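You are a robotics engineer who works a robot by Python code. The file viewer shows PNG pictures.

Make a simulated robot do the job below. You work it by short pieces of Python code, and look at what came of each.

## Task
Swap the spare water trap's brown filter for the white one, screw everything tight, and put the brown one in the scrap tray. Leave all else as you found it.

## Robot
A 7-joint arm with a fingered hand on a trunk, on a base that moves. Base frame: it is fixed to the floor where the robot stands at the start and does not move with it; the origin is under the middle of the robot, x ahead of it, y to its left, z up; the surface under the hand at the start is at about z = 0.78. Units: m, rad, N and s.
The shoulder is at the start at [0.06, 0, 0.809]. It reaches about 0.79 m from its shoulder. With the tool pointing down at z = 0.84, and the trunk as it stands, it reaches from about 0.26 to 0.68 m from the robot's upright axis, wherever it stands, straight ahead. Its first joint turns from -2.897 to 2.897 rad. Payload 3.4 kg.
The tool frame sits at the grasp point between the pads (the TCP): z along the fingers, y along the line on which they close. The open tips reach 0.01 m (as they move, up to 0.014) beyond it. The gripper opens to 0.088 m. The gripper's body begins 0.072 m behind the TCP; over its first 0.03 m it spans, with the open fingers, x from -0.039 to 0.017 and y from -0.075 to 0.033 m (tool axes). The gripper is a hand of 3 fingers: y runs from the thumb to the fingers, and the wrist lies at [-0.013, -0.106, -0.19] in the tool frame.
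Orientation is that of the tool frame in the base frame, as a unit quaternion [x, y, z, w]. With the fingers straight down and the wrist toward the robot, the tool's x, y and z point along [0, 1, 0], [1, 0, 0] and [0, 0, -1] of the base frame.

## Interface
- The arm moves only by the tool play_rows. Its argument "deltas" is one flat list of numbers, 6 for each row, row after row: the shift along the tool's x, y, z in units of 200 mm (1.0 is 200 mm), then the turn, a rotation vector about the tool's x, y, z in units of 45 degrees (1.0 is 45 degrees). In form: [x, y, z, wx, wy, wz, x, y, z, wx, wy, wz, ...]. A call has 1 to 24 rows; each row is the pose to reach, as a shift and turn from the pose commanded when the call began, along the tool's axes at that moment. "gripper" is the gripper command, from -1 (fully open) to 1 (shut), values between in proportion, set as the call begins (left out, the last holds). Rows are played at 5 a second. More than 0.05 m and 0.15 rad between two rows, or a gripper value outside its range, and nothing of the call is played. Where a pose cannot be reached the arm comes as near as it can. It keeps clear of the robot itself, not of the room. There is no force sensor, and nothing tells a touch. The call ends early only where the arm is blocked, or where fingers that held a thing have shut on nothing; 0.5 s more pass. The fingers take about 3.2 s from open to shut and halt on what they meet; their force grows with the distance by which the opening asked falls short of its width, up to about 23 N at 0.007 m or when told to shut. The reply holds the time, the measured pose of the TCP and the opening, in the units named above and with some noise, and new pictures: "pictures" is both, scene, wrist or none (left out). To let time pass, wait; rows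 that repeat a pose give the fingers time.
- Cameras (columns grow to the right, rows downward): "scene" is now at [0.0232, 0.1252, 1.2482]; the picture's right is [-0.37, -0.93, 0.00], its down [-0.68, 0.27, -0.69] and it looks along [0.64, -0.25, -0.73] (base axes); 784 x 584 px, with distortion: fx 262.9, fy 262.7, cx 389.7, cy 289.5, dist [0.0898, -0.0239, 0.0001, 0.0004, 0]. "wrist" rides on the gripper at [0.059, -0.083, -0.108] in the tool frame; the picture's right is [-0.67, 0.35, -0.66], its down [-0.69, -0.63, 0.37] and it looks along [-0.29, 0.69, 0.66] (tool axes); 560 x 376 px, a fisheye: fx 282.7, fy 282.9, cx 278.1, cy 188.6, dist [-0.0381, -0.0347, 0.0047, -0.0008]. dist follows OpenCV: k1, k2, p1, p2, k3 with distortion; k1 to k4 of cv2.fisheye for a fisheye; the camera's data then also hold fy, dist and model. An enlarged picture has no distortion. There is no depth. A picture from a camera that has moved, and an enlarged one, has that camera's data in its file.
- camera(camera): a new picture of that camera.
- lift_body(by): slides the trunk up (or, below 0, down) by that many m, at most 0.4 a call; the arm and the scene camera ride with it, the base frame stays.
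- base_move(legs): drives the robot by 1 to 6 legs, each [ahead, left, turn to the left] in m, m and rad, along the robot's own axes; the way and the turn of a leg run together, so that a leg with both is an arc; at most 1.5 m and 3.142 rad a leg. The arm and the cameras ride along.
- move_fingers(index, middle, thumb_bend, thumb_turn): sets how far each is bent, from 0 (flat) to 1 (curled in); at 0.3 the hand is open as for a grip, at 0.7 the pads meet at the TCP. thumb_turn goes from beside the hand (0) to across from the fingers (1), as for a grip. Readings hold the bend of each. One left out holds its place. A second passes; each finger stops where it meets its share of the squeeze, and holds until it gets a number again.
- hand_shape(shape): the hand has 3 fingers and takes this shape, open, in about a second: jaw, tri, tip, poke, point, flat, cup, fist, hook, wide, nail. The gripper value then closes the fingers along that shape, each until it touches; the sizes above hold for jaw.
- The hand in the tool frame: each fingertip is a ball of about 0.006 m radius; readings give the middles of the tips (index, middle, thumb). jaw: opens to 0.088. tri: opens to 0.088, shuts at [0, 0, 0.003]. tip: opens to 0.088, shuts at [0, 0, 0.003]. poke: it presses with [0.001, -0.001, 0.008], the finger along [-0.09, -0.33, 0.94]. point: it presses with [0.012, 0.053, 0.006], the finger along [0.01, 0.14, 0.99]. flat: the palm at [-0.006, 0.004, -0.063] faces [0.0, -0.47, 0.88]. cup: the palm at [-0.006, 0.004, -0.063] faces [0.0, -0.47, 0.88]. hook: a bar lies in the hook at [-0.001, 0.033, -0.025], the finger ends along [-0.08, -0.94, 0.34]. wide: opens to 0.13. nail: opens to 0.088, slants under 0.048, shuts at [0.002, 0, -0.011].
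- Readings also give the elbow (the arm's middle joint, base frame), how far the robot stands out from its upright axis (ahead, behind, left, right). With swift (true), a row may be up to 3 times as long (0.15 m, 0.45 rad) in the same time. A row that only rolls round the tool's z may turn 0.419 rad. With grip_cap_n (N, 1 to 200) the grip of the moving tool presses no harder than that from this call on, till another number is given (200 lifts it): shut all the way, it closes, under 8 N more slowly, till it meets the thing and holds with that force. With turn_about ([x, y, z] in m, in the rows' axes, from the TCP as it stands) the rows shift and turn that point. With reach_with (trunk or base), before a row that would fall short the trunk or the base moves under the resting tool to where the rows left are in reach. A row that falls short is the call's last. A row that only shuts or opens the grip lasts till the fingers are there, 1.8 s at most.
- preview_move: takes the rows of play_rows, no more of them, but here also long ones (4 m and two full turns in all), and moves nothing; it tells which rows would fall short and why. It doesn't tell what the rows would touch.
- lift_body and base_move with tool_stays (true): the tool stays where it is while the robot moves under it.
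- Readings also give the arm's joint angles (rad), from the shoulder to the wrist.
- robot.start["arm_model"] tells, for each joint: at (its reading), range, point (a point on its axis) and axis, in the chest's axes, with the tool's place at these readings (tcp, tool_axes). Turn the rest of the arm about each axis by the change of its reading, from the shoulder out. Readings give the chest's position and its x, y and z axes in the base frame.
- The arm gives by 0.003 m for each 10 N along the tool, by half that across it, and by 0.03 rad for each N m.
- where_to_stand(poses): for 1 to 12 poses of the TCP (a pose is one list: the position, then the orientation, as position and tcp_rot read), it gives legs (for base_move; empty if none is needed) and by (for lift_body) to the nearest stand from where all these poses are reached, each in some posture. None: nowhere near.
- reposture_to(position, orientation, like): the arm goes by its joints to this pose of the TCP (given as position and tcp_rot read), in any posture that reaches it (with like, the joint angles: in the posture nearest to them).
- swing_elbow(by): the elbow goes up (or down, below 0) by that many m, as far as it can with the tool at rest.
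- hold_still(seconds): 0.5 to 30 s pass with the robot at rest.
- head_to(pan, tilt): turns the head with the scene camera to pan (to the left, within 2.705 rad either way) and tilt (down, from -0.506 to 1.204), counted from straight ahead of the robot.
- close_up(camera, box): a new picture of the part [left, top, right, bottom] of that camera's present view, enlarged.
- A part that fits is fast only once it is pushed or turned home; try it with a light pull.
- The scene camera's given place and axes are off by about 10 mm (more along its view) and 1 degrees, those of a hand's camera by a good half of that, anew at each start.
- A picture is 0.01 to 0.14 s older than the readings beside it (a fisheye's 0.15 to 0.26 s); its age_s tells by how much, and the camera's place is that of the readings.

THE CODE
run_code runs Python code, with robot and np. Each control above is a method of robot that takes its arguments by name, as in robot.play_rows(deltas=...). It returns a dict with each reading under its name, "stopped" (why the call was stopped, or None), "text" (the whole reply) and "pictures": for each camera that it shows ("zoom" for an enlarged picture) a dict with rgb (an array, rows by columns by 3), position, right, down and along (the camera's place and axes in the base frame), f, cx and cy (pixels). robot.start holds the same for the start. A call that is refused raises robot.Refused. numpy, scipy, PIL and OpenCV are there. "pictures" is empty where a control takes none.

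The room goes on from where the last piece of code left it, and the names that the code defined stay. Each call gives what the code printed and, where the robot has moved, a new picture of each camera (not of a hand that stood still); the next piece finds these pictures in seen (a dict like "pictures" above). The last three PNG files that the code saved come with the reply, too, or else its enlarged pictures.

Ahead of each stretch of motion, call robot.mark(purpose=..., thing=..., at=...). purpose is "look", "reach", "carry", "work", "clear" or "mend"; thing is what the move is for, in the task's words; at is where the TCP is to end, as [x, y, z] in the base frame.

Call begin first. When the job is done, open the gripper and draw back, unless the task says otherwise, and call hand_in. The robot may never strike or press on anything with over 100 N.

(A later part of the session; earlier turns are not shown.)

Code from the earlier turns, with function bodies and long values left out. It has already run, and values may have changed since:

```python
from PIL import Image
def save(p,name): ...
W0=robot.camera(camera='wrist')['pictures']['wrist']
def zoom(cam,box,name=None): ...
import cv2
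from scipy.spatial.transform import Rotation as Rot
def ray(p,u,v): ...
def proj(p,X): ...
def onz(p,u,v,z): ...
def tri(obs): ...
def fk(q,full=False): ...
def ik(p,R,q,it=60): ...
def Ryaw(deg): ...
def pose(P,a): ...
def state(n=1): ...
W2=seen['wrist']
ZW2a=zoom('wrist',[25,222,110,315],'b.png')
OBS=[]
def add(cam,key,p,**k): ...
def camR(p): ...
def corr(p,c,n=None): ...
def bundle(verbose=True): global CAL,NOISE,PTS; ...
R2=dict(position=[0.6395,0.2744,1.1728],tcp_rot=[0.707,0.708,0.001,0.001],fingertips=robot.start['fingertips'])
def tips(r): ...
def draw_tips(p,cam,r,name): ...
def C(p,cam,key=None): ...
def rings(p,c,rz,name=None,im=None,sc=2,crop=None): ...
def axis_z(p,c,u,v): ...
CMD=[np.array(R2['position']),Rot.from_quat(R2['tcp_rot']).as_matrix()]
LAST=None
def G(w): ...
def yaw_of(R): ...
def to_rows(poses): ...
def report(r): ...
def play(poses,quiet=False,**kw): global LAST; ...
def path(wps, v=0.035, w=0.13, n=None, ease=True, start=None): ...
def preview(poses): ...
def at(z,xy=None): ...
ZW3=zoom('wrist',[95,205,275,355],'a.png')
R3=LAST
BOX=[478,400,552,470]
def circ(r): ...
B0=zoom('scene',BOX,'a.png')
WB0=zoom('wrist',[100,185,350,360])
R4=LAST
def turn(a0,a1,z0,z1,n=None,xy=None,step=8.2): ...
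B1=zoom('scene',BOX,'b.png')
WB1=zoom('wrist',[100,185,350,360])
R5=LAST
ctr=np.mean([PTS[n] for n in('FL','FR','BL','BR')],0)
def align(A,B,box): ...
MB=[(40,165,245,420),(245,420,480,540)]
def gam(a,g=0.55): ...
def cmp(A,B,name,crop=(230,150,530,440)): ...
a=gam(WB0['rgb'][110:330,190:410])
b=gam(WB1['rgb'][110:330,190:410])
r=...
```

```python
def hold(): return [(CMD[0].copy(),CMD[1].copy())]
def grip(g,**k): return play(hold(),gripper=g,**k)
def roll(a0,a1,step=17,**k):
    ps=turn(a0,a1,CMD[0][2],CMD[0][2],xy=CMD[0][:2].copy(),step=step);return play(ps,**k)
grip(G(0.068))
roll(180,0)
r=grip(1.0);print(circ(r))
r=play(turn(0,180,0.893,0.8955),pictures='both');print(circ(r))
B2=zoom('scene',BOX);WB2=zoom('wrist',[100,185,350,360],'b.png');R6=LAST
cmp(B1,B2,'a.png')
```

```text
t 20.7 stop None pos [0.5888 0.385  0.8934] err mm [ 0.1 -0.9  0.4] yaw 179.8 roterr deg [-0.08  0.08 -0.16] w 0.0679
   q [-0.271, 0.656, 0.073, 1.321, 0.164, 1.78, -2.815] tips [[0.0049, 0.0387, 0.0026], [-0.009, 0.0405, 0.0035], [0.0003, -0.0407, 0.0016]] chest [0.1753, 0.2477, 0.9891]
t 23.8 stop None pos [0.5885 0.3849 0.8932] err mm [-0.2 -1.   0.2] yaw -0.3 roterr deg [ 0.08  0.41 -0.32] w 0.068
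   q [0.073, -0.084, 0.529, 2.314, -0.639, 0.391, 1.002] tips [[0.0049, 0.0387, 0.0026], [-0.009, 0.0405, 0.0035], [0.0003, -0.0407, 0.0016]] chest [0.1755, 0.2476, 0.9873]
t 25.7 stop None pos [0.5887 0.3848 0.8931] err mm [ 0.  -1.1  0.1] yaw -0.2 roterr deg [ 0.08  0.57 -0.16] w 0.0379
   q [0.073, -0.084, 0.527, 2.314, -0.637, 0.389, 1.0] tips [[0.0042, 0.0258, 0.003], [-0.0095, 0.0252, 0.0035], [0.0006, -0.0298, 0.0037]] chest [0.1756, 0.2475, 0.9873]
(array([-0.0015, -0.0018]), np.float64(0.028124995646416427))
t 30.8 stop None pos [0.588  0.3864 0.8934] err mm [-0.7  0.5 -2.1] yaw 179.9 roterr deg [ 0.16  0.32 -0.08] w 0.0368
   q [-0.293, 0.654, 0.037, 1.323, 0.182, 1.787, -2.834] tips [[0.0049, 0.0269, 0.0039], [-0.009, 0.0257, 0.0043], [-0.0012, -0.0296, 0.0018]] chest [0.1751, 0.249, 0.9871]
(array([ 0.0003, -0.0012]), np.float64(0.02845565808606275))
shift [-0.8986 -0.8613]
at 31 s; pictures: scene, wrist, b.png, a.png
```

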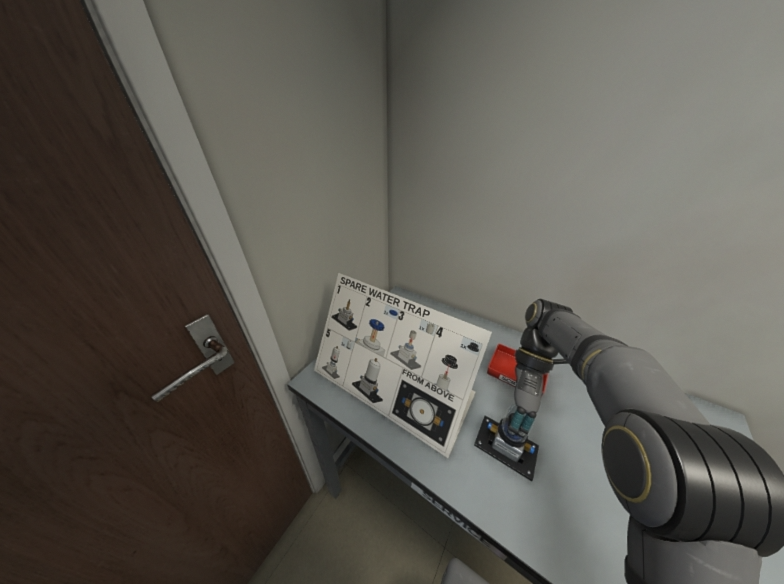

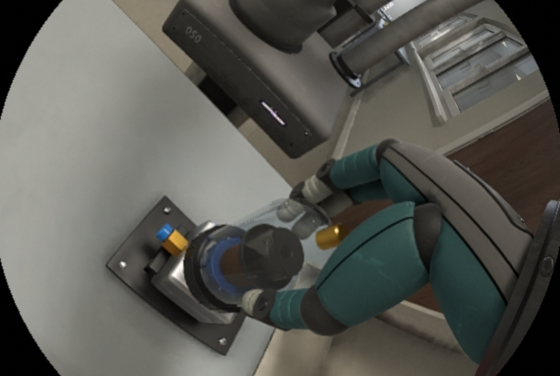

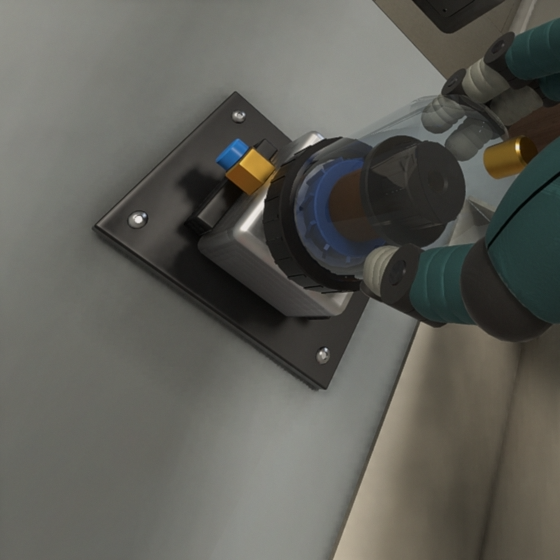

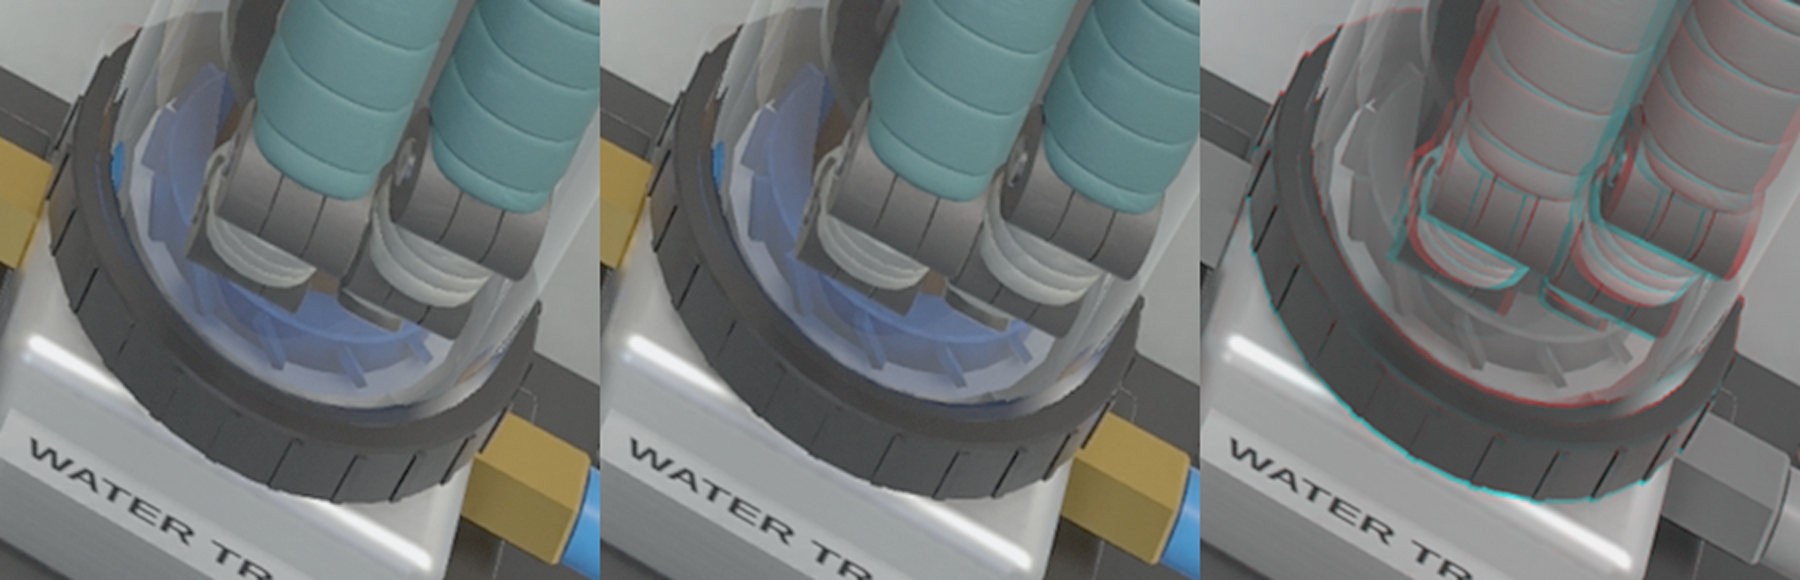

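```python
grip(G(0.066))
play(turn(180,0,0.8955,0.894,step=17))
r=grip(1.0);print(circ(r))
r=play(turn(0,180,0.894,0.897),pictures='both');print(circ(r))
B3=zoom('scene',BOX);WB3=zoom('wrist',[100,185,350,360],'b.png');R7=LAST
cmp(B2,B3,'a.png')
```

```text
t 32.3 stop None pos [0.5886 0.3862 0.8948] err mm [-0.1  0.3 -0.7] yaw 180.0 roterr deg [0.08 0.24 0.  ] w 0.067
   q [-0.293, 0.653, 0.037, 1.319, 0.18, 1.787, -2.831] tips [[0.0052, 0.0387, 0.0037], [-0.0093, 0.0389, 0.0035], [0.0006, -0.0405, 0.0022]] chest [0.1758, 0.2471, 0.9877]
t 35.5 stop None pos [0.5896 0.3848 0.8936] err mm [ 0.9 -1.1 -0.4] yaw -0.3 roterr deg [ 0.    0.16 -0.32] w 0.0667
   q [0.093, -0.091, 0.546, 2.32, -0.642, 0.384, 1.009] tips [[0.0052, 0.0387, 0.0037], [-0.0093, 0.0389, 0.0035], [0.0006, -0.0405, 0.0022]] chest [0.1753, 0.247, 0.9877]
t 37.7 stop None pos [0.5896 0.3849 0.8935] err mm [ 0.9 -1.  -0.5] yaw -0.2 roterr deg [ 0.    0.16 -0.16] w 0.0384
   q [0.093, -0.091, 0.546, 2.32, -0.641, 0.382, 1.005] tips [[0.0047, 0.026, 0.0025], [-0.0103, 0.0252, 0.0033], [0.0002, -0.0287, 0.0021]] chest [0.1753, 0.247, 0.9877]
(array([-0.0014, -0.001 ]), np.float64(0.027710089859051))
t 42.7 stop None pos [0.5882 0.3863 0.8949] err mm [-0.5  0.4 -2.1] yaw 179.7 roterr deg [-0.08  0.41 -0.32] w 0.0368
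   q [-0.288, 0.653, 0.044, 1.319, 0.182, 1.791, -2.824] tips [[0.0052, 0.0276, 0.0041], [-0.0092, 0.0263, 0.0046], [0.0002, -0.0287, 0.0021]] chest [0.1746, 0.2471, 0.9887]
(array([ 0.0005, -0.0004]), np.float64(0.028349751265067957))
shift [1.7892 1.3186]
at 43 s; pictures: scene, wrist, b.png, a.png
```

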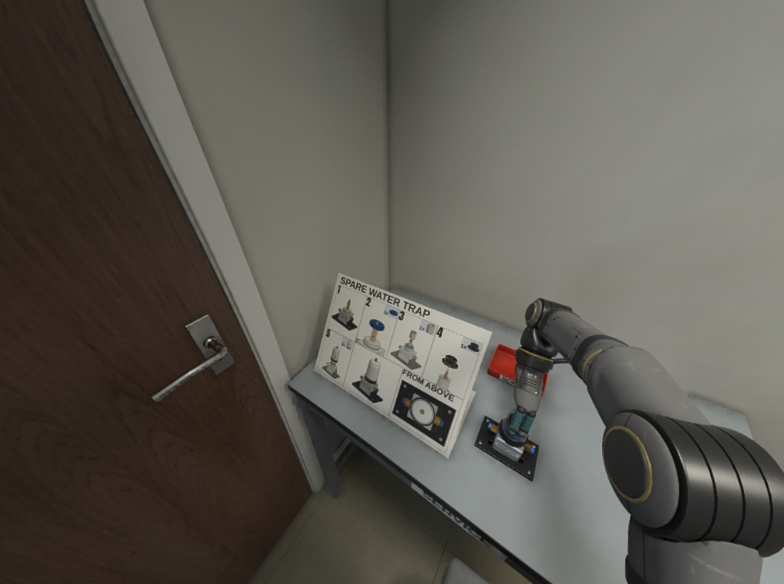

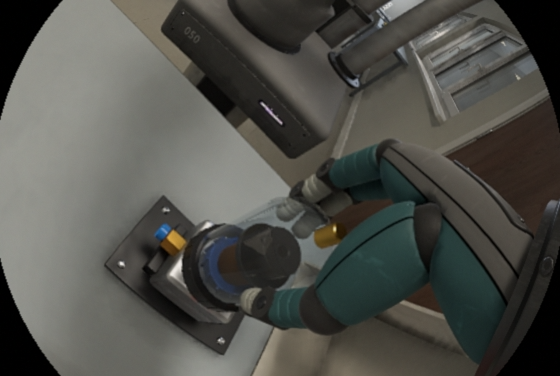

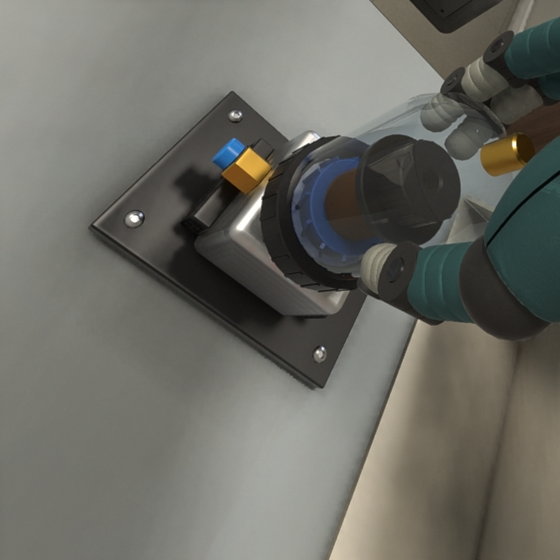

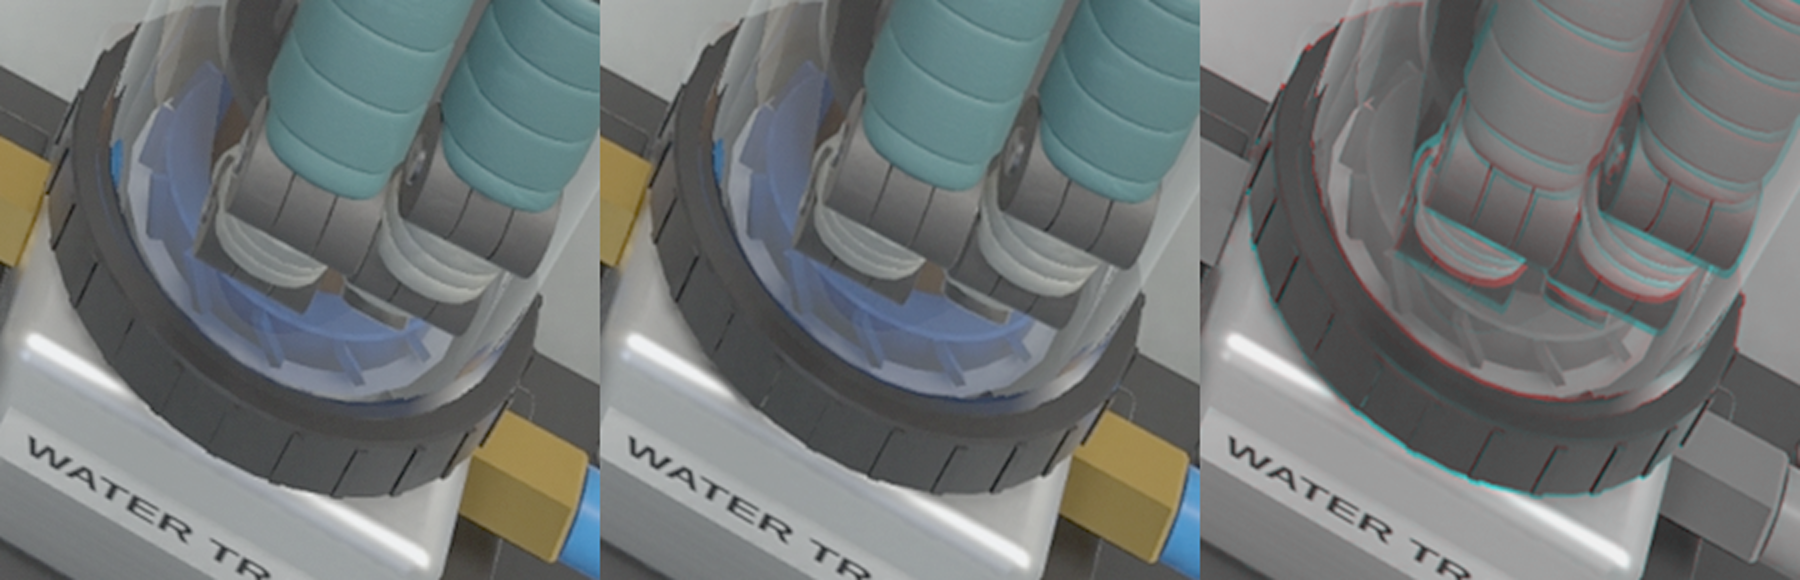

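```python
grip(G(0.066))
play(turn(180,0,0.897,0.895,step=17))
r=grip(1.0);print(circ(r))
r=play(turn(0,180,0.895,0.8985),pictures='both');print(circ(r))
B4=zoom('scene',BOX);WB4=zoom('wrist',[100,185,350,360],'b.png');R8=LAST
cmp(B3,B4,'a.png')
```

```text
t 44.1 stop None pos [0.5901 0.3854 0.8964] err mm [ 1.4 -0.5 -0.6] yaw 179.7 roterr deg [-0.24  0.08 -0.32] w 0.0684
   q [-0.29, 0.653, 0.044, 1.314, 0.176, 1.792, -2.82] tips [[0.0046, 0.0396, 0.004], [-0.0089, 0.0391, 0.0034], [-0.0005, -0.0408, 0.0034]] chest [0.176, 0.2478, 0.9868]
t 47.3 stop None pos [0.5895 0.3847 0.8952] err mm [ 0.8 -1.2  0.2] yaw 0.0 roterr deg [0.   0.16 0.  ] w 0.0674
   q [0.099, -0.091, 0.555, 2.314, -0.628, 0.387, 0.99] tips [[0.0046, 0.0396, 0.004], [-0.0089, 0.0391, 0.0034], [-0.0005, -0.0408, 0.0034]] chest [0.1755, 0.2477, 0.9868]
t 49.5 stop None pos [0.5896 0.385  0.8949] err mm [ 0.9 -0.9 -0.1] yaw 0.0 roterr deg [0.   0.32 0.  ] w 0.0389
   q [0.099, -0.089, 0.553, 2.313, -0.627, 0.387, 0.986] tips [[0.0054, 0.0262, 0.0035], [-0.01, 0.0252, 0.003], [-0.0002, -0.0308, 0.0026]] chest [0.1756, 0.2478, 0.9868]
(array([-0.0005, -0.002 ]), np.float64(0.02880629806401648))
t 54.6 stop None pos [0.5882 0.3859 0.8967] err mm [-0.5  0.  -1.8] yaw 179.8 roterr deg [-0.08  0.24 -0.24] w 0.0373
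   q [-0.288, 0.644, 0.045, 1.328, 0.18, 1.785, -2.824] tips [[0.0054, 0.0262, 0.0035], [-0.0101, 0.0254, 0.0033], [-0.0007, -0.0287, 0.003]] chest [0.1759, 0.248, 0.9868]
(array([-0.001 , -0.0009]), np.float64(0.02782055290832112))
shift [-2.0659 -0.0991]
at 55 s; pictures: scene, wrist, b.png, a.png
```

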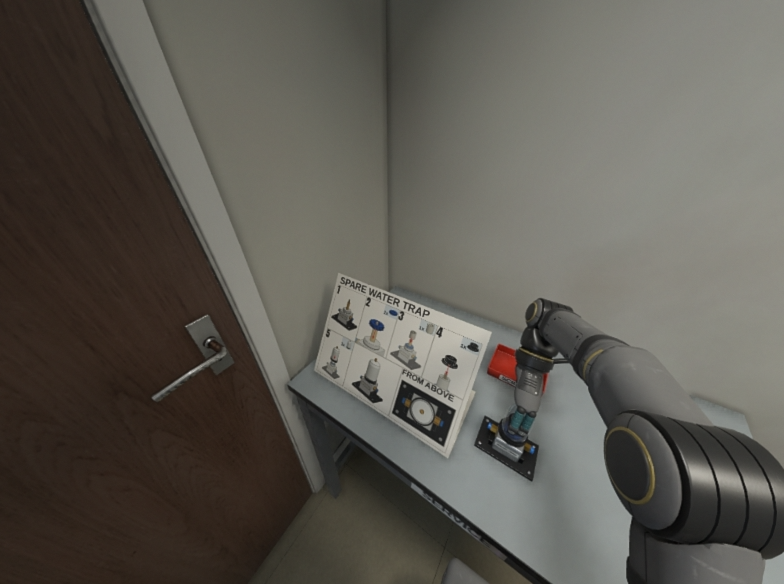

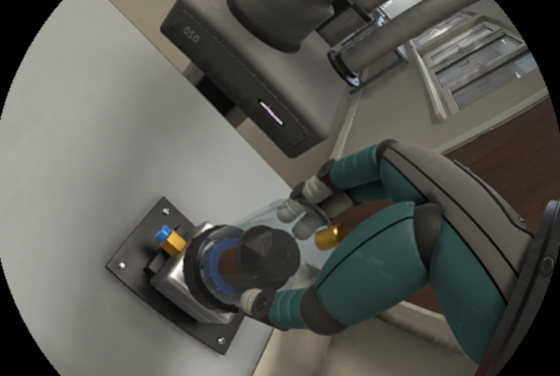

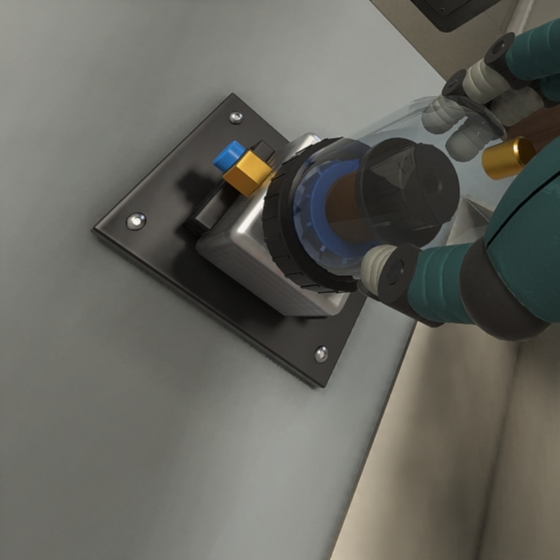

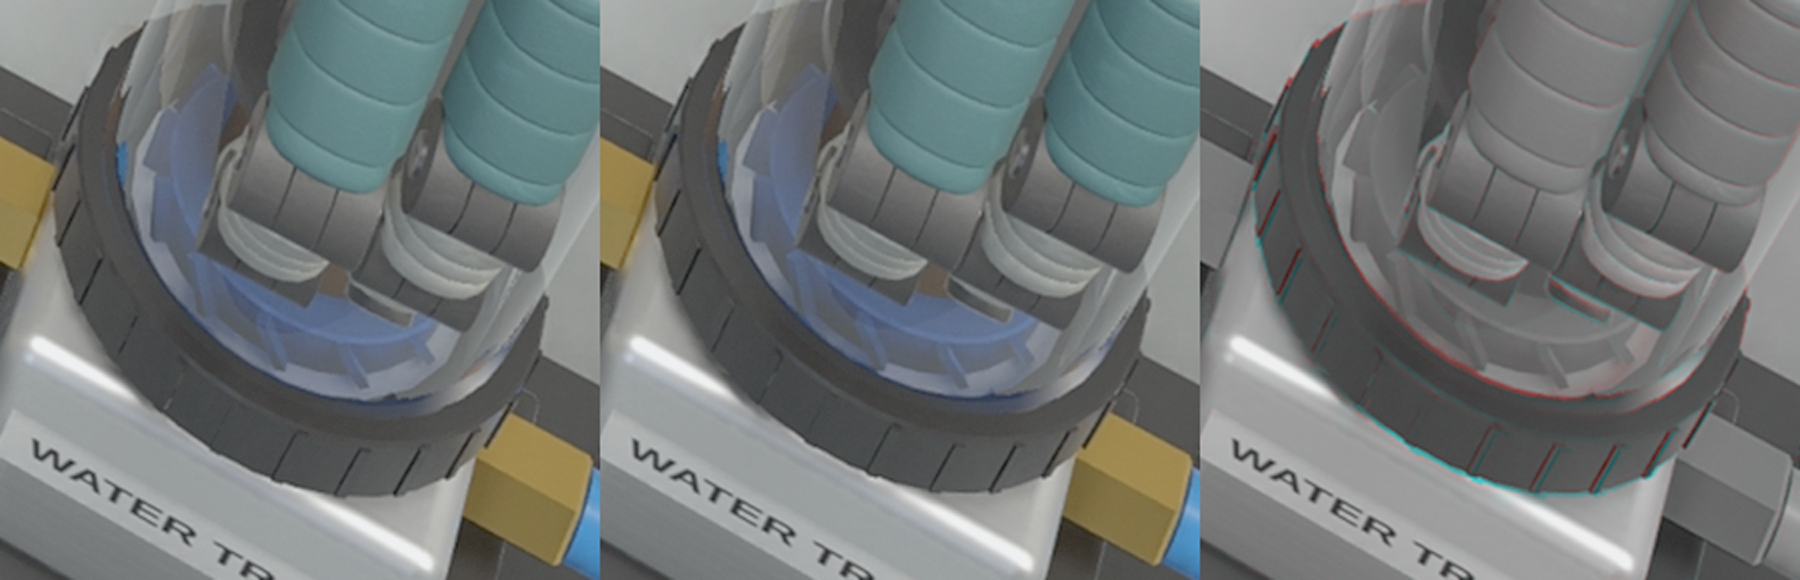

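```python
from scipy.ndimage import map_coordinates
def ring_rise(B):
    b,sh=align(B0['rgb'],B['rgb'],MB);g=gam(b).mean(2).astype(float)
    d=np.array([1.0279,-1.9281]);out=[]
    for ang in np.radians(np.arange(160,215,1.5)):
        uv=proj(C(B0,'s'),[0.5882+0.0275*np.cos(ang),0.3852+0.0275*np.sin(ang),0.836])[0]
        t=np.arange(-6,11,0.05);pr=map_coordinates(g,[uv[1]+t*d[1],uv[0]+t*d[0]],order=1)
        gr=-np.gradient(cv2.GaussianBlur(pr[None],(0,0),8)[0]);out.append(t[np.argmax(gr)])
    return round(float(np.mean(out)),2),round(float(np.std(out)),2)
print([ring_rise(B) for B in (B0,B1,B2,B3,B4)])
cmp(B0,B4,'a.png')
```

```text
[(-1.93, 0.25), (-1.18, 0.79), (-0.03, 0.47), (0.46, 1.42), (1.53, 1.11)]
shift [0.5044 1.3174]
at 55 s; pictures: a.png
```

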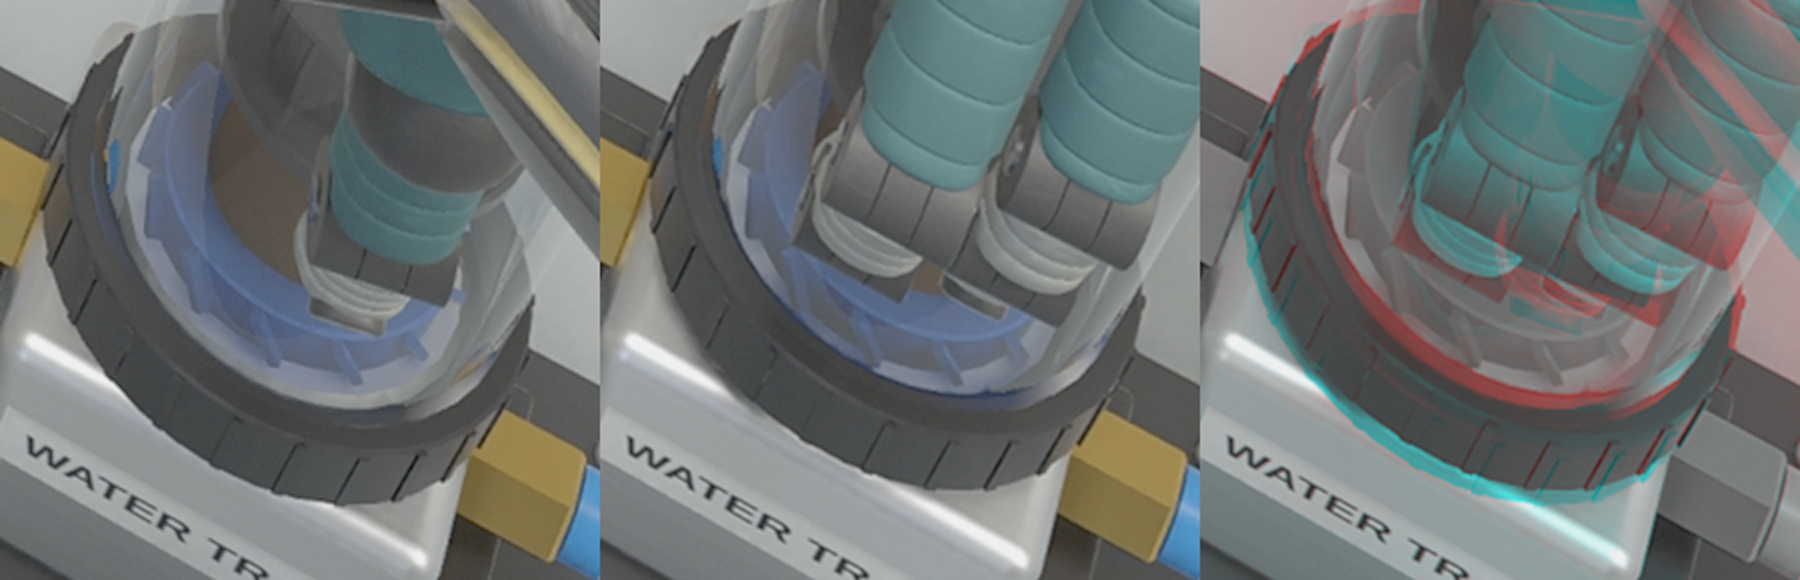

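```python
grip(G(0.066),quiet=True)
play(turn(180,0,0.8985,0.896,step=17))
r=grip(1.0);print(circ(r))
r=play(turn(0,90,0.896,0.8995),pictures='both');print(circ(r))
B5=zoom('scene',BOX);WB5=zoom('wrist',[100,185,350,360],'b.png');R9=LAST
cmp(B4,B5,'a.png');print(ring_rise(B5))
```

```text
t 59.2 stop None pos [0.5893 0.3863 0.8962] err mm [0.6 0.4 0.2] yaw -0.2 roterr deg [ 0.08  0.08 -0.16] w 0.0684
   q [0.119, -0.096, 0.574, 2.314, -0.621, 0.389, 0.99] tips [[0.0048, 0.0392, 0.0037], [-0.0099, 0.0392, 0.0039], [0.0008, -0.0398, 0.0032]] chest [0.1755, 0.2477, 0.9868]
t 61.2 stop None pos [0.5896 0.3861 0.8958] err mm [ 0.9  0.2 -0.2] yaw -0.2 roterr deg [ 0.08  0.08 -0.16] w 0.0376
   q [0.117, -0.096, 0.572, 2.316, -0.62, 0.386, 0.988] tips [[0.0051, 0.0259, 0.0025], [-0.0098, 0.0244, 0.0043], [-0.0005, -0.029, 0.003]] chest [0.1756, 0.2478, 0.9868]
(array([ 0.0003, -0.0013]), np.float64(0.02766429921494552))
t 64.2 stop None pos [0.5881 0.3861 0.8993] err mm [-0.6  0.2 -0.2] yaw 90.1 roterr deg [-0.   -0.11  0.11] w 0.0385
   q [-0.208, 0.225, -0.127, 1.939, 0.787, 1.075, -1.913] tips [[0.0051, 0.0259, 0.0025], [-0.0098, 0.0244, 0.0043], [-0.0001, -0.0289, 0.0019]] chest [0.1758, 0.2477, 0.9868]
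(array([ 0.0003, -0.0013]), np.float64(0.02761069574019533))
shift [-0.8656 -0.5036]
(2.07, 1.74)
at 64 s; pictures: scene, wrist, b.png, a.png
```

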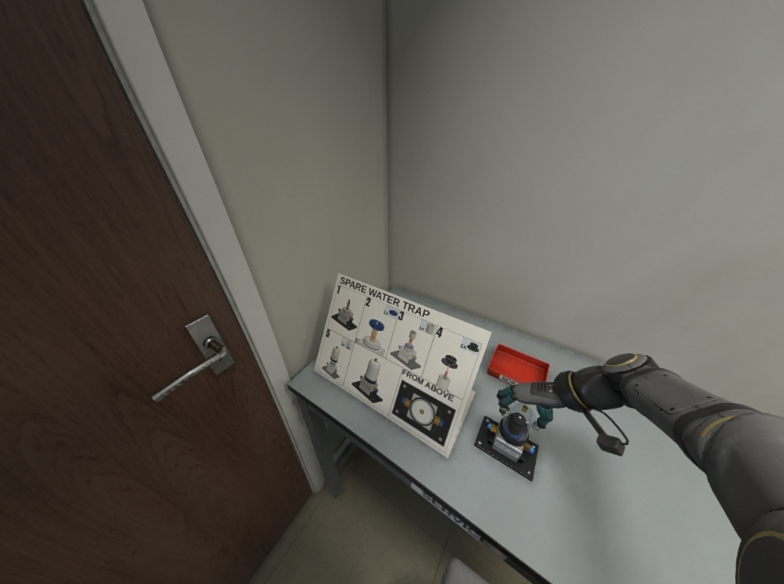

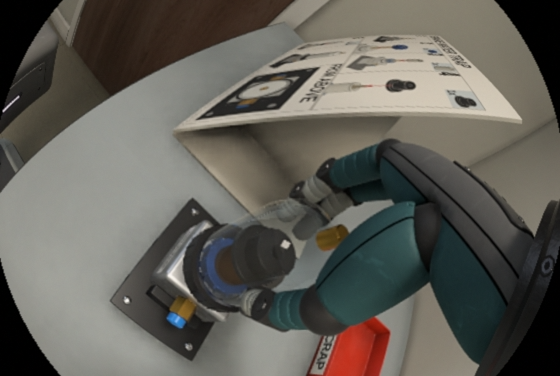

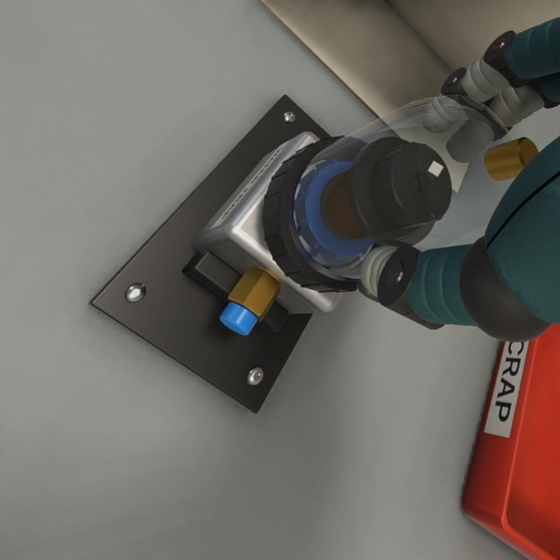

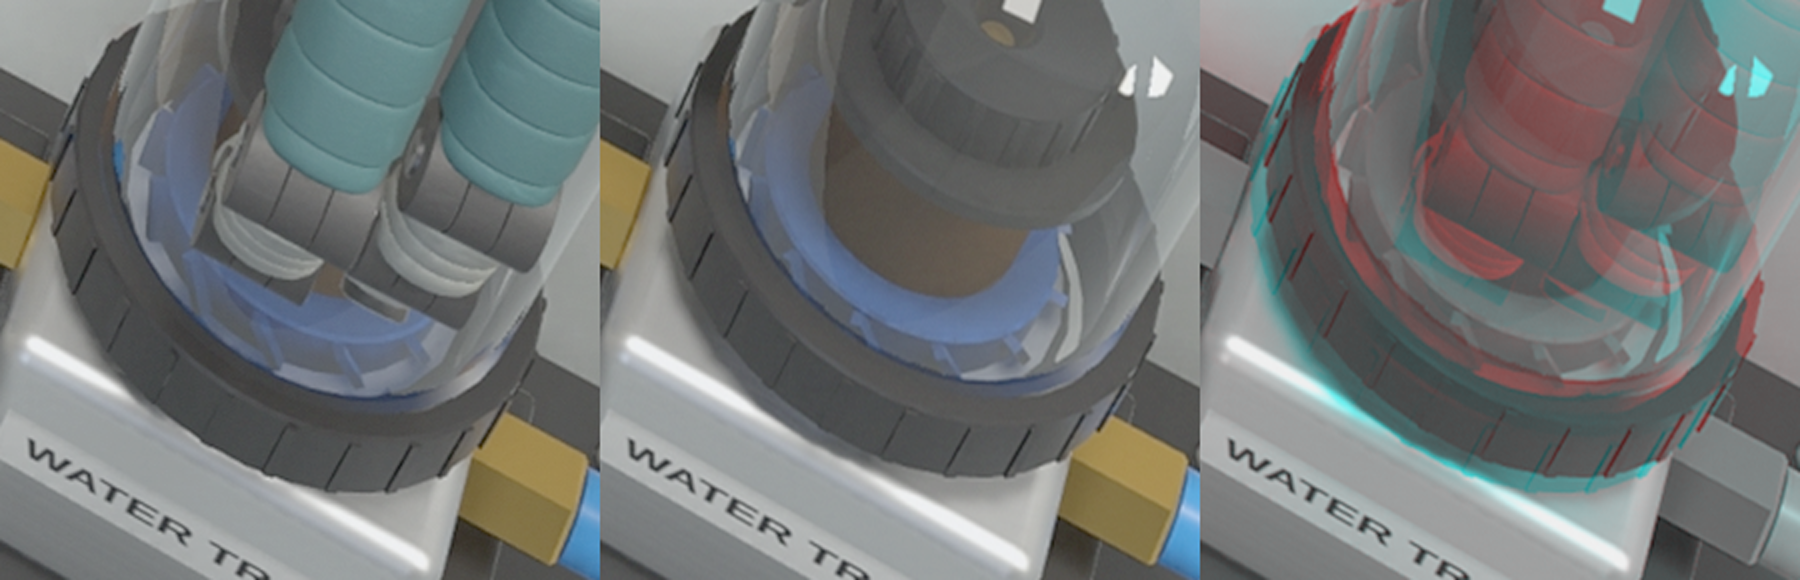

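```python
add('w','w9',WB5,FR=(135,292),BR=(255,376),FL=(289,117),cFR=(90,301),cBR=(257,412),cFL=(284,94))
BOWLXY=np.array([0.60,0.11])
robot.mark(purpose='carry',thing="water trap's bowl",at=list(at(0.836,BOWLXY)))
ps=[(at(z),Ryaw(90)) for z in (0.904,0.912,0.925,0.942,0.96,0.975)]
ps+=path([(at(0.985,[0.59,0.36]),Ryaw(90)),(at(0.975,[0.593,0.28]),Ryaw(90)),(at(0.915,[0.599,0.14]),Ryaw(90)),(at(0.875,BOWLXY),Ryaw(90))],start=ps[-1],ease=False,v=0.032)
ps+=[(at(z,BOWLXY),Ryaw(90)) for z in (0.857,0.846,0.842)]
preview(ps)
r=play(ps,pictures='both')
WT0=zoom('wrist',[100,185,350,360],'b.png')
B6=zoom('scene',BOX,'a.png')
```

```text
every row is in reach
fingertips at the last pose, as now bent (base frame): [[0.594, 0.136, 0.839], [0.609, 0.135, 0.838], [0.599, 0.081, 0.84]]
t 69.2 stop None pos [0.6005 0.1096 0.8405] err mm [ 0.5 -0.4 -1.5] yaw 90.0 roterr deg [-0.   -0.11  0.  ] w 0.0377
   q [0.284, 0.635, -0.375, 1.585, 0.728, 1.457, -2.484] tips [[0.0054, 0.0263, 0.0028], [-0.0107, 0.026, 0.0043], [-0.0004, -0.0289, 0.0021]] chest [0.1749, 0.247, 0.9869]
at 69 s; pictures: scene, wrist, b.png, a.png
```

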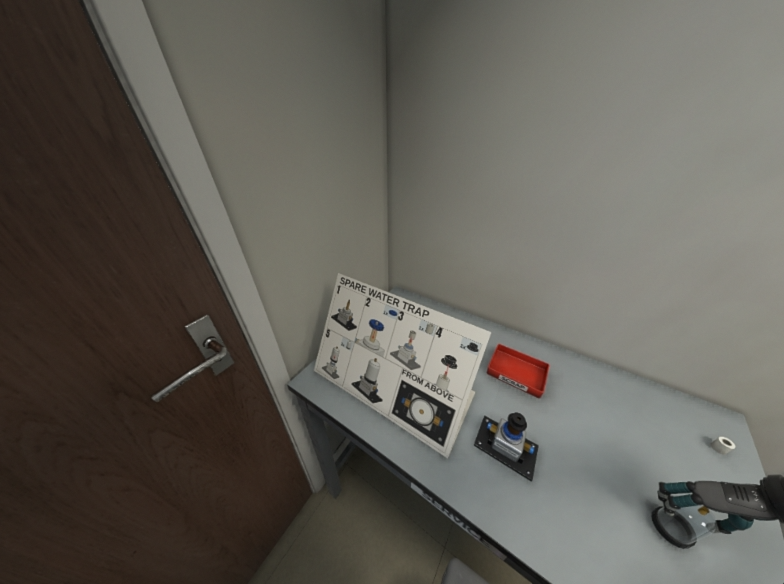

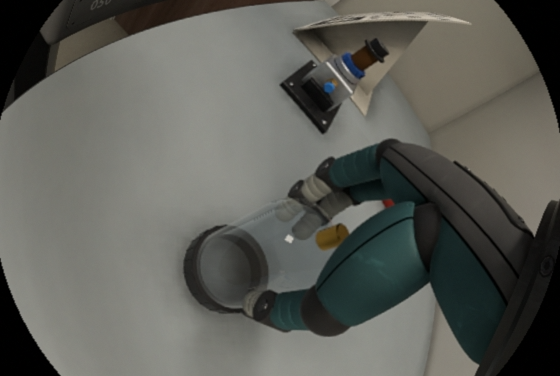

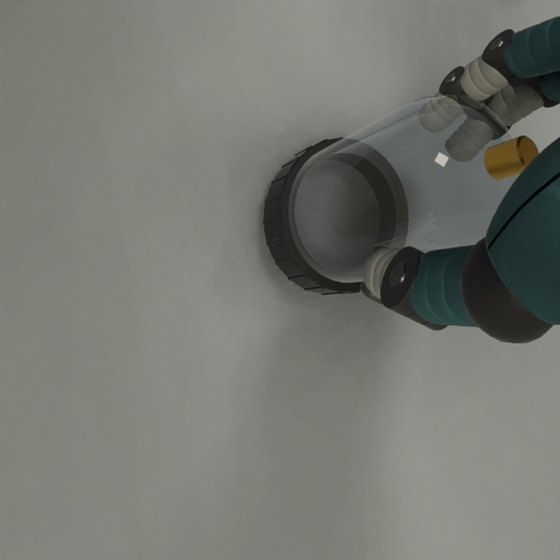

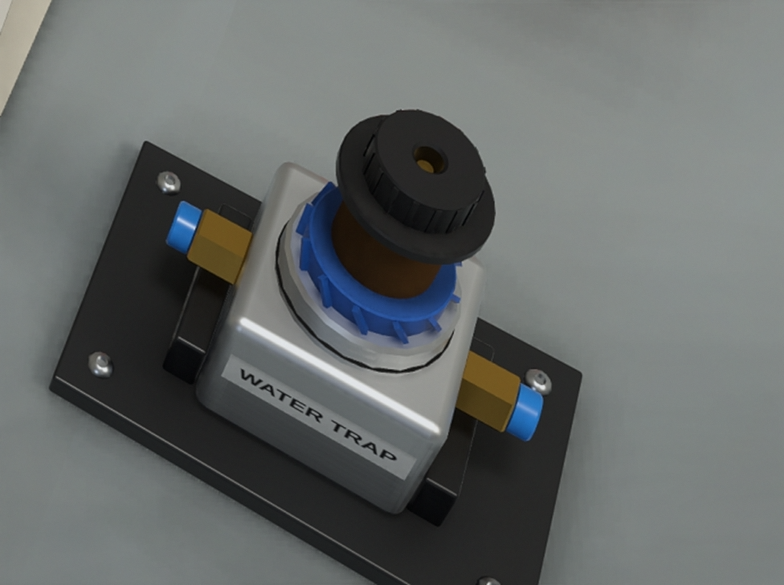

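```python
WS=zoom('wrist',[275,28,395,140],'a.png');R10=LAST
WS2=zoom('wrist',[332,30,396,94],'b.png')
ZB=zoom('scene',[635,470,760,565],'c.png')
```

```text
at 69 s; pictures: a.png, b.png, c.png
```

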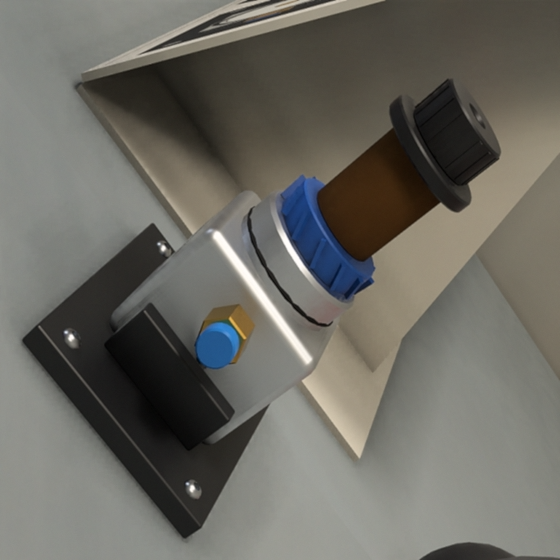

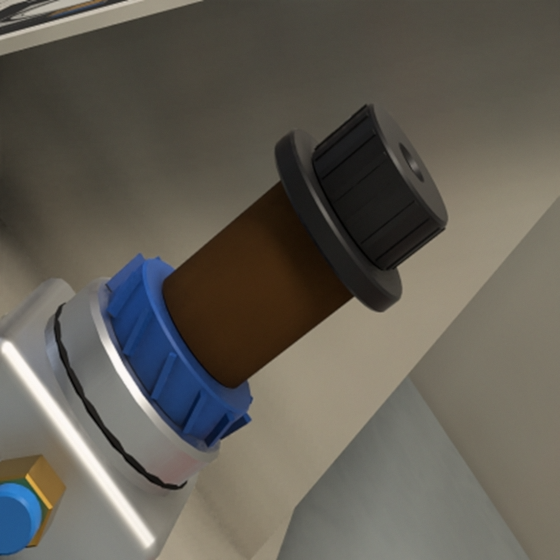

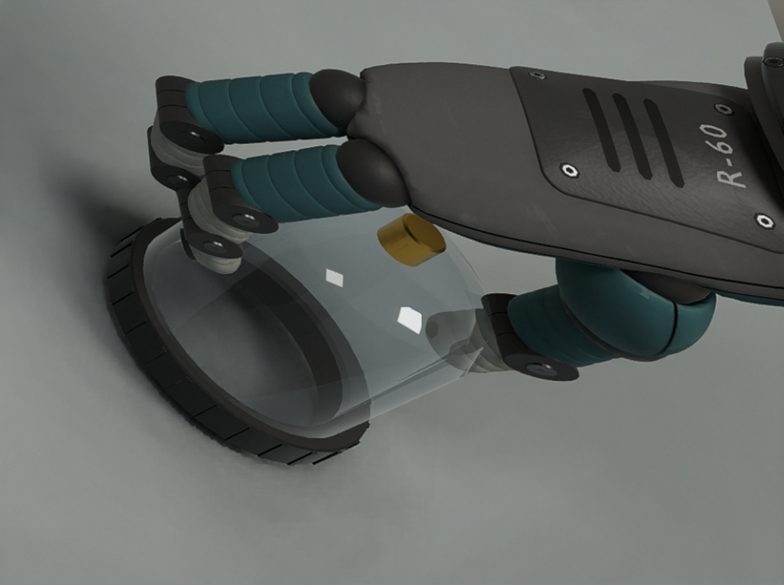

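```python
OBS=[o for o in OBS if o[3]!='nut']
add('w','w10',WS,FR=(71,338),BR=(193,489),FL=(164,248),cFR=(37,329),cBR=(200,528),cFL=(153,223),nut=(478,117))
add('s','s10',B6,FL=(100,364),BL=(168,182),BR=(539,382),cFL=(54,375),cBL=(146,141),cBR=(582,373),nut=(431,160))
add('w','w10',WT0,d2=(527,154));add('s','s10',ZB,d2=(424,233))
import inspect
bundle()
ctr=np.mean([PTS[n] for n in('FL','FR','BL','BR')],0);print(ctr,NOISE['w10'])
p=C(WS,'w','w10')
print('table z',axis_z(p,PTS['cFR'],24,341),axis_z(p,PTS['cBR'],184,538))
p2=C(WS2,'w','w10')
for n,uv in dict(nutTopL=(369,103),nutTopR=(448,225),knobBotL=(317,150),knobBotR=(393,267),flTopL=(298,129),flTopR=(400,296),flBotL=(280,140),flBotR=(383,311),filBotL=(166,283),filBotR=(242,384),blueTopL=(153,258),blueTopR=(250,402),colTopL=(102,278),colTopR=(217,452),oringL=(62,304),oringR=(186,485),colBotL=(48,322)).items(): print(n,axis_z(p2,ctr,*uv))
rings(p2,ctr,[(0.0125,0.899),(0.0125,0.887),(0.0175,0.884),(0.0115,0.854),(0.021,0.846),(0.021,0.834)],'a.png')
```

```text
cost 28.0886688697013 n 86
{'s': array([0.0012, 0.0002, 0.0055, 0.0149, 0.0022, 0.0105]), 'w': array([-0.0035, -0.0054,  0.0084, -0.0062, -0.0086,  0.0029])} 
 sd [0.0013 0.0012 0.0009 0.0019 0.0017 0.0012 0.0006 0.0006 0.0007 0.002  0.0019 0.0015]
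BL [0.6202 0.4337 0.7877] [0.0005 0.0004 0.0011]
BR [0.6162 0.3336 0.7877] [0.0004 0.0004 0.0009]
FL [0.5601 0.4363 0.7877] [0.0004 0.0004 0.0009]
FR [0.556  0.336  0.7875] [0.0004 0.0004 0.0009]
cBL [0.6301 0.4427 0.7862] [0.0006 0.0005 0.0011]
cBR [0.6256 0.3237 0.786 ] [0.0004 0.0004 0.0009]
cFL [0.551  0.4461 0.7864] [0.0005 0.0004 0.001 ]
cFR [0.5463 0.3268 0.7857] [0.0004 0.0004 0.0009]
d2 [0.6009 0.1075 0.8796] [0.0008 0.0007 0.0009]
drain [0.5879 0.385  0.9295] [0.0005 0.0004 0.0009]
nut [0.588  0.3847 0.8982] [0.0005 0.0006 0.0009]
tc [ 0.969  -0.082   0.7786] [0.0035 0.0016 0.0025]
white [ 0.8325 -0.0077  0.8061] [0.0023 0.0009 0.0019]
[('s2', 'cFL', np.float64(2.2)), ('w9', 'cFL', np.float64(2.1)), ('s1', 'cFR', np.float64(2.0)), ('s0', 'cFR', np.float64(1.2)), ('s0', 'cFL', np.float64(1.2))]
[0.5881 0.3849 0.7877] [ 0.0004  0.      0.0002  0.0002 -0.0003 -0.0004]
table z (0.0002, 0.7797) (0.0003, 0.7794)
nutTopL (0.013, 0.8975)
nutTopR (0.0124, 0.8981)
knobBotL (0.0126, 0.8871)
knobBotR (0.0123, 0.8876)
flTopL (0.0176, 0.8864)
flTopR (0.0173, 0.8862)
flBotL (0.0182, 0.8832)
flBotR (0.0177, 0.8826)
filBotL (0.0119, 0.8542)
filBotR (0.0125, 0.8557)
blueTopL (0.0171, 0.8548)
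blueTopR (0.0162, 0.8553)
colTopL (0.0206, 0.8453)
colTopR (0.0202, 0.8453)
oringL (0.0219, 0.8364)
oringR (0.0219, 0.8369)
colBotL (0.0211, 0.8323)
at 69 s; pictures: a.png
```

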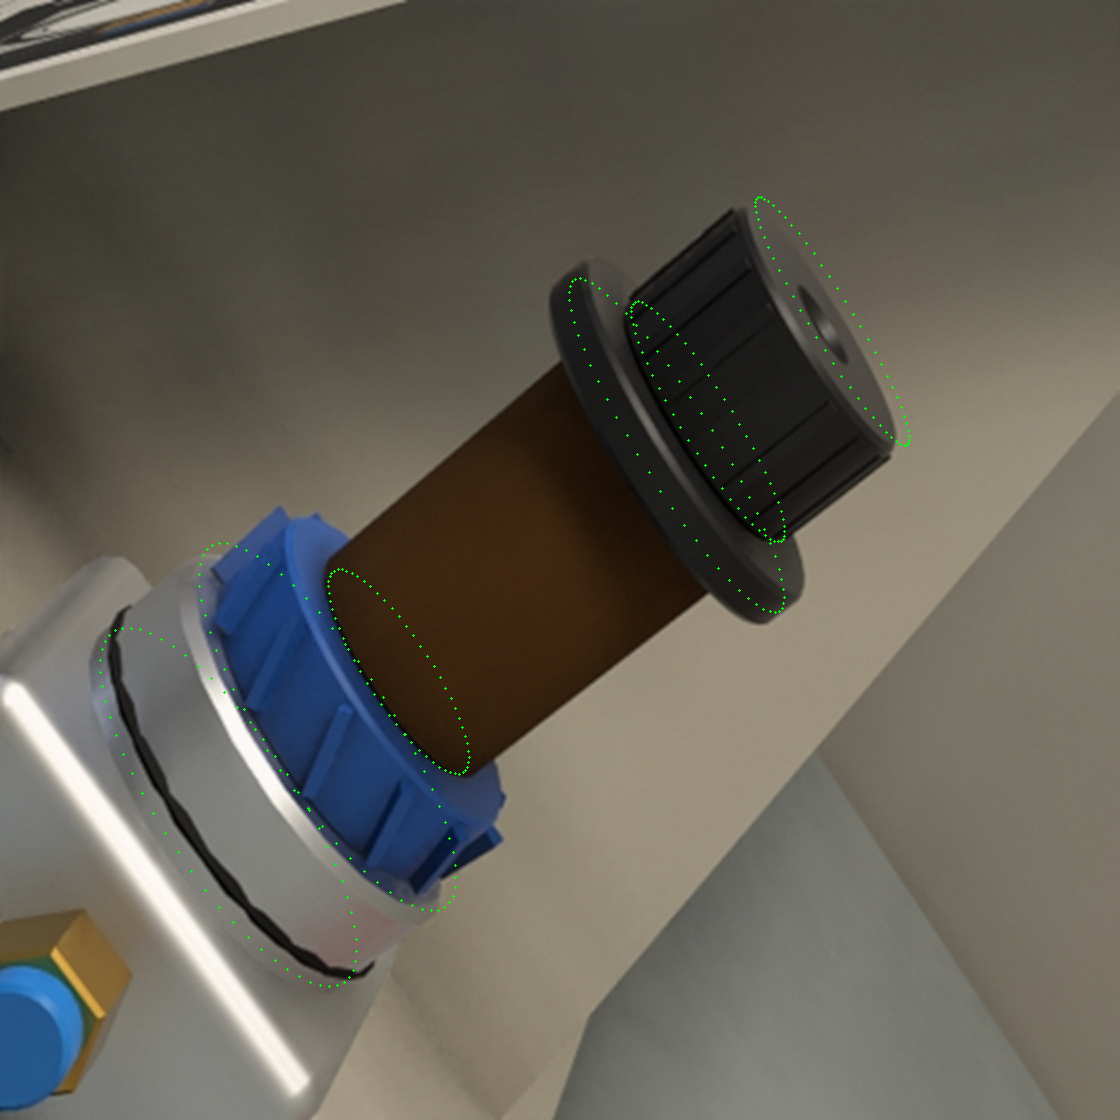

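```python
r=play([(at(z,BOWLXY),Ryaw(90)) for z in (0.8395,0.8378,0.837)])
robot.mark(purpose='clear',thing="water trap's bowl",at=list(at(0.91,BOWLXY)))
r=grip(G(0.070),pictures='wrist')
WT1=zoom('wrist',[100,185,350,360],'a.png');R11=LAST
AXP=np.array([0.5881,0.3853]);CT=np.array([-0.0007,-0.0008,0])
def P(z,a,xy=None):
    R=Ryaw(a);return (at(z,xy)-R@CT,R)
def turn(a0,a1,z0,z1,n=None,xy=None,step=8.2):
    n=n or int(np.ceil(abs(a1-a0)/step))+1
    st=np.ones(n)
    if n>=3: st[0]=st[-1]=0.5
    s=np.cumsum(st)/st.sum()
    return [P(z0+(z1-z0)*x,a0+(a1-a0)*x,xy) for x in s]
r=play([(at(z,BOWLXY),Ryaw(90)) for z in (0.847,0.867,0.89,0.905)],quiet=True)
robot.mark(purpose='reach',thing="black filter nut",at=list(at(0.897)))
ps=path([(at(0.935,[0.598,0.15]),Ryaw(80)),(at(0.95,[0.59,0.33]),Ryaw(20)),P(0.94,5),P(0.922,0)],w=0.14)
r=play(ps,gripper=G(0.046),pictures='both')
WN0=zoom('wrist',[100,185,350,360],'b.png');R12=LAST
rings(C(WN0,'w'),ctr,[(0.0125,0.898)],'b.png')
```

```text
t 70.1 stop None pos [0.5989 0.1093 0.8373] err mm [-1.1 -0.7  0.3] yaw 90.0 roterr deg [-0.   -0.11  0.  ] w 0.0387
   q [0.286, 0.641, -0.374, 1.593, 0.73, 1.447, -2.492] tips [[0.0052, 0.0276, 0.0029], [-0.0091, 0.0261, 0.0043], [0.0002, -0.0302, 0.0034]] chest [0.1749, 0.247, 0.9869]
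t 71.4 stop None pos [0.5989 0.1092 0.8373] err mm [-1.1 -0.8  0.3] yaw 90.0 roterr deg [-0.   -0.11  0.  ] w 0.0732
   q [0.286, 0.641, -0.372, 1.592, 0.73, 1.449, -2.492] tips [[0.0051, 0.041, 0.0038], [-0.0101, 0.0406, 0.0042], [0.0007, -0.042, 0.003]] chest [0.1749, 0.247, 0.9869]
t 75.9 stop None pos [0.5884 0.3874 0.9219] err mm [-0.5  1.4 -0.1] yaw 0.0 roterr deg [-0.08  0.08  0.  ] w 0.0452
   q [0.398, -0.199, 0.819, 2.274, -0.3, 0.431, 0.689] tips [[0.0045, 0.0288, 0.0038], [-0.0105, 0.0292, 0.0031], [-0.0001, -0.0289, 0.0021]] chest [0.1751, 0.247, 0.9892]
at 76 s; pictures: scene, wrist, a.png, b.png
```

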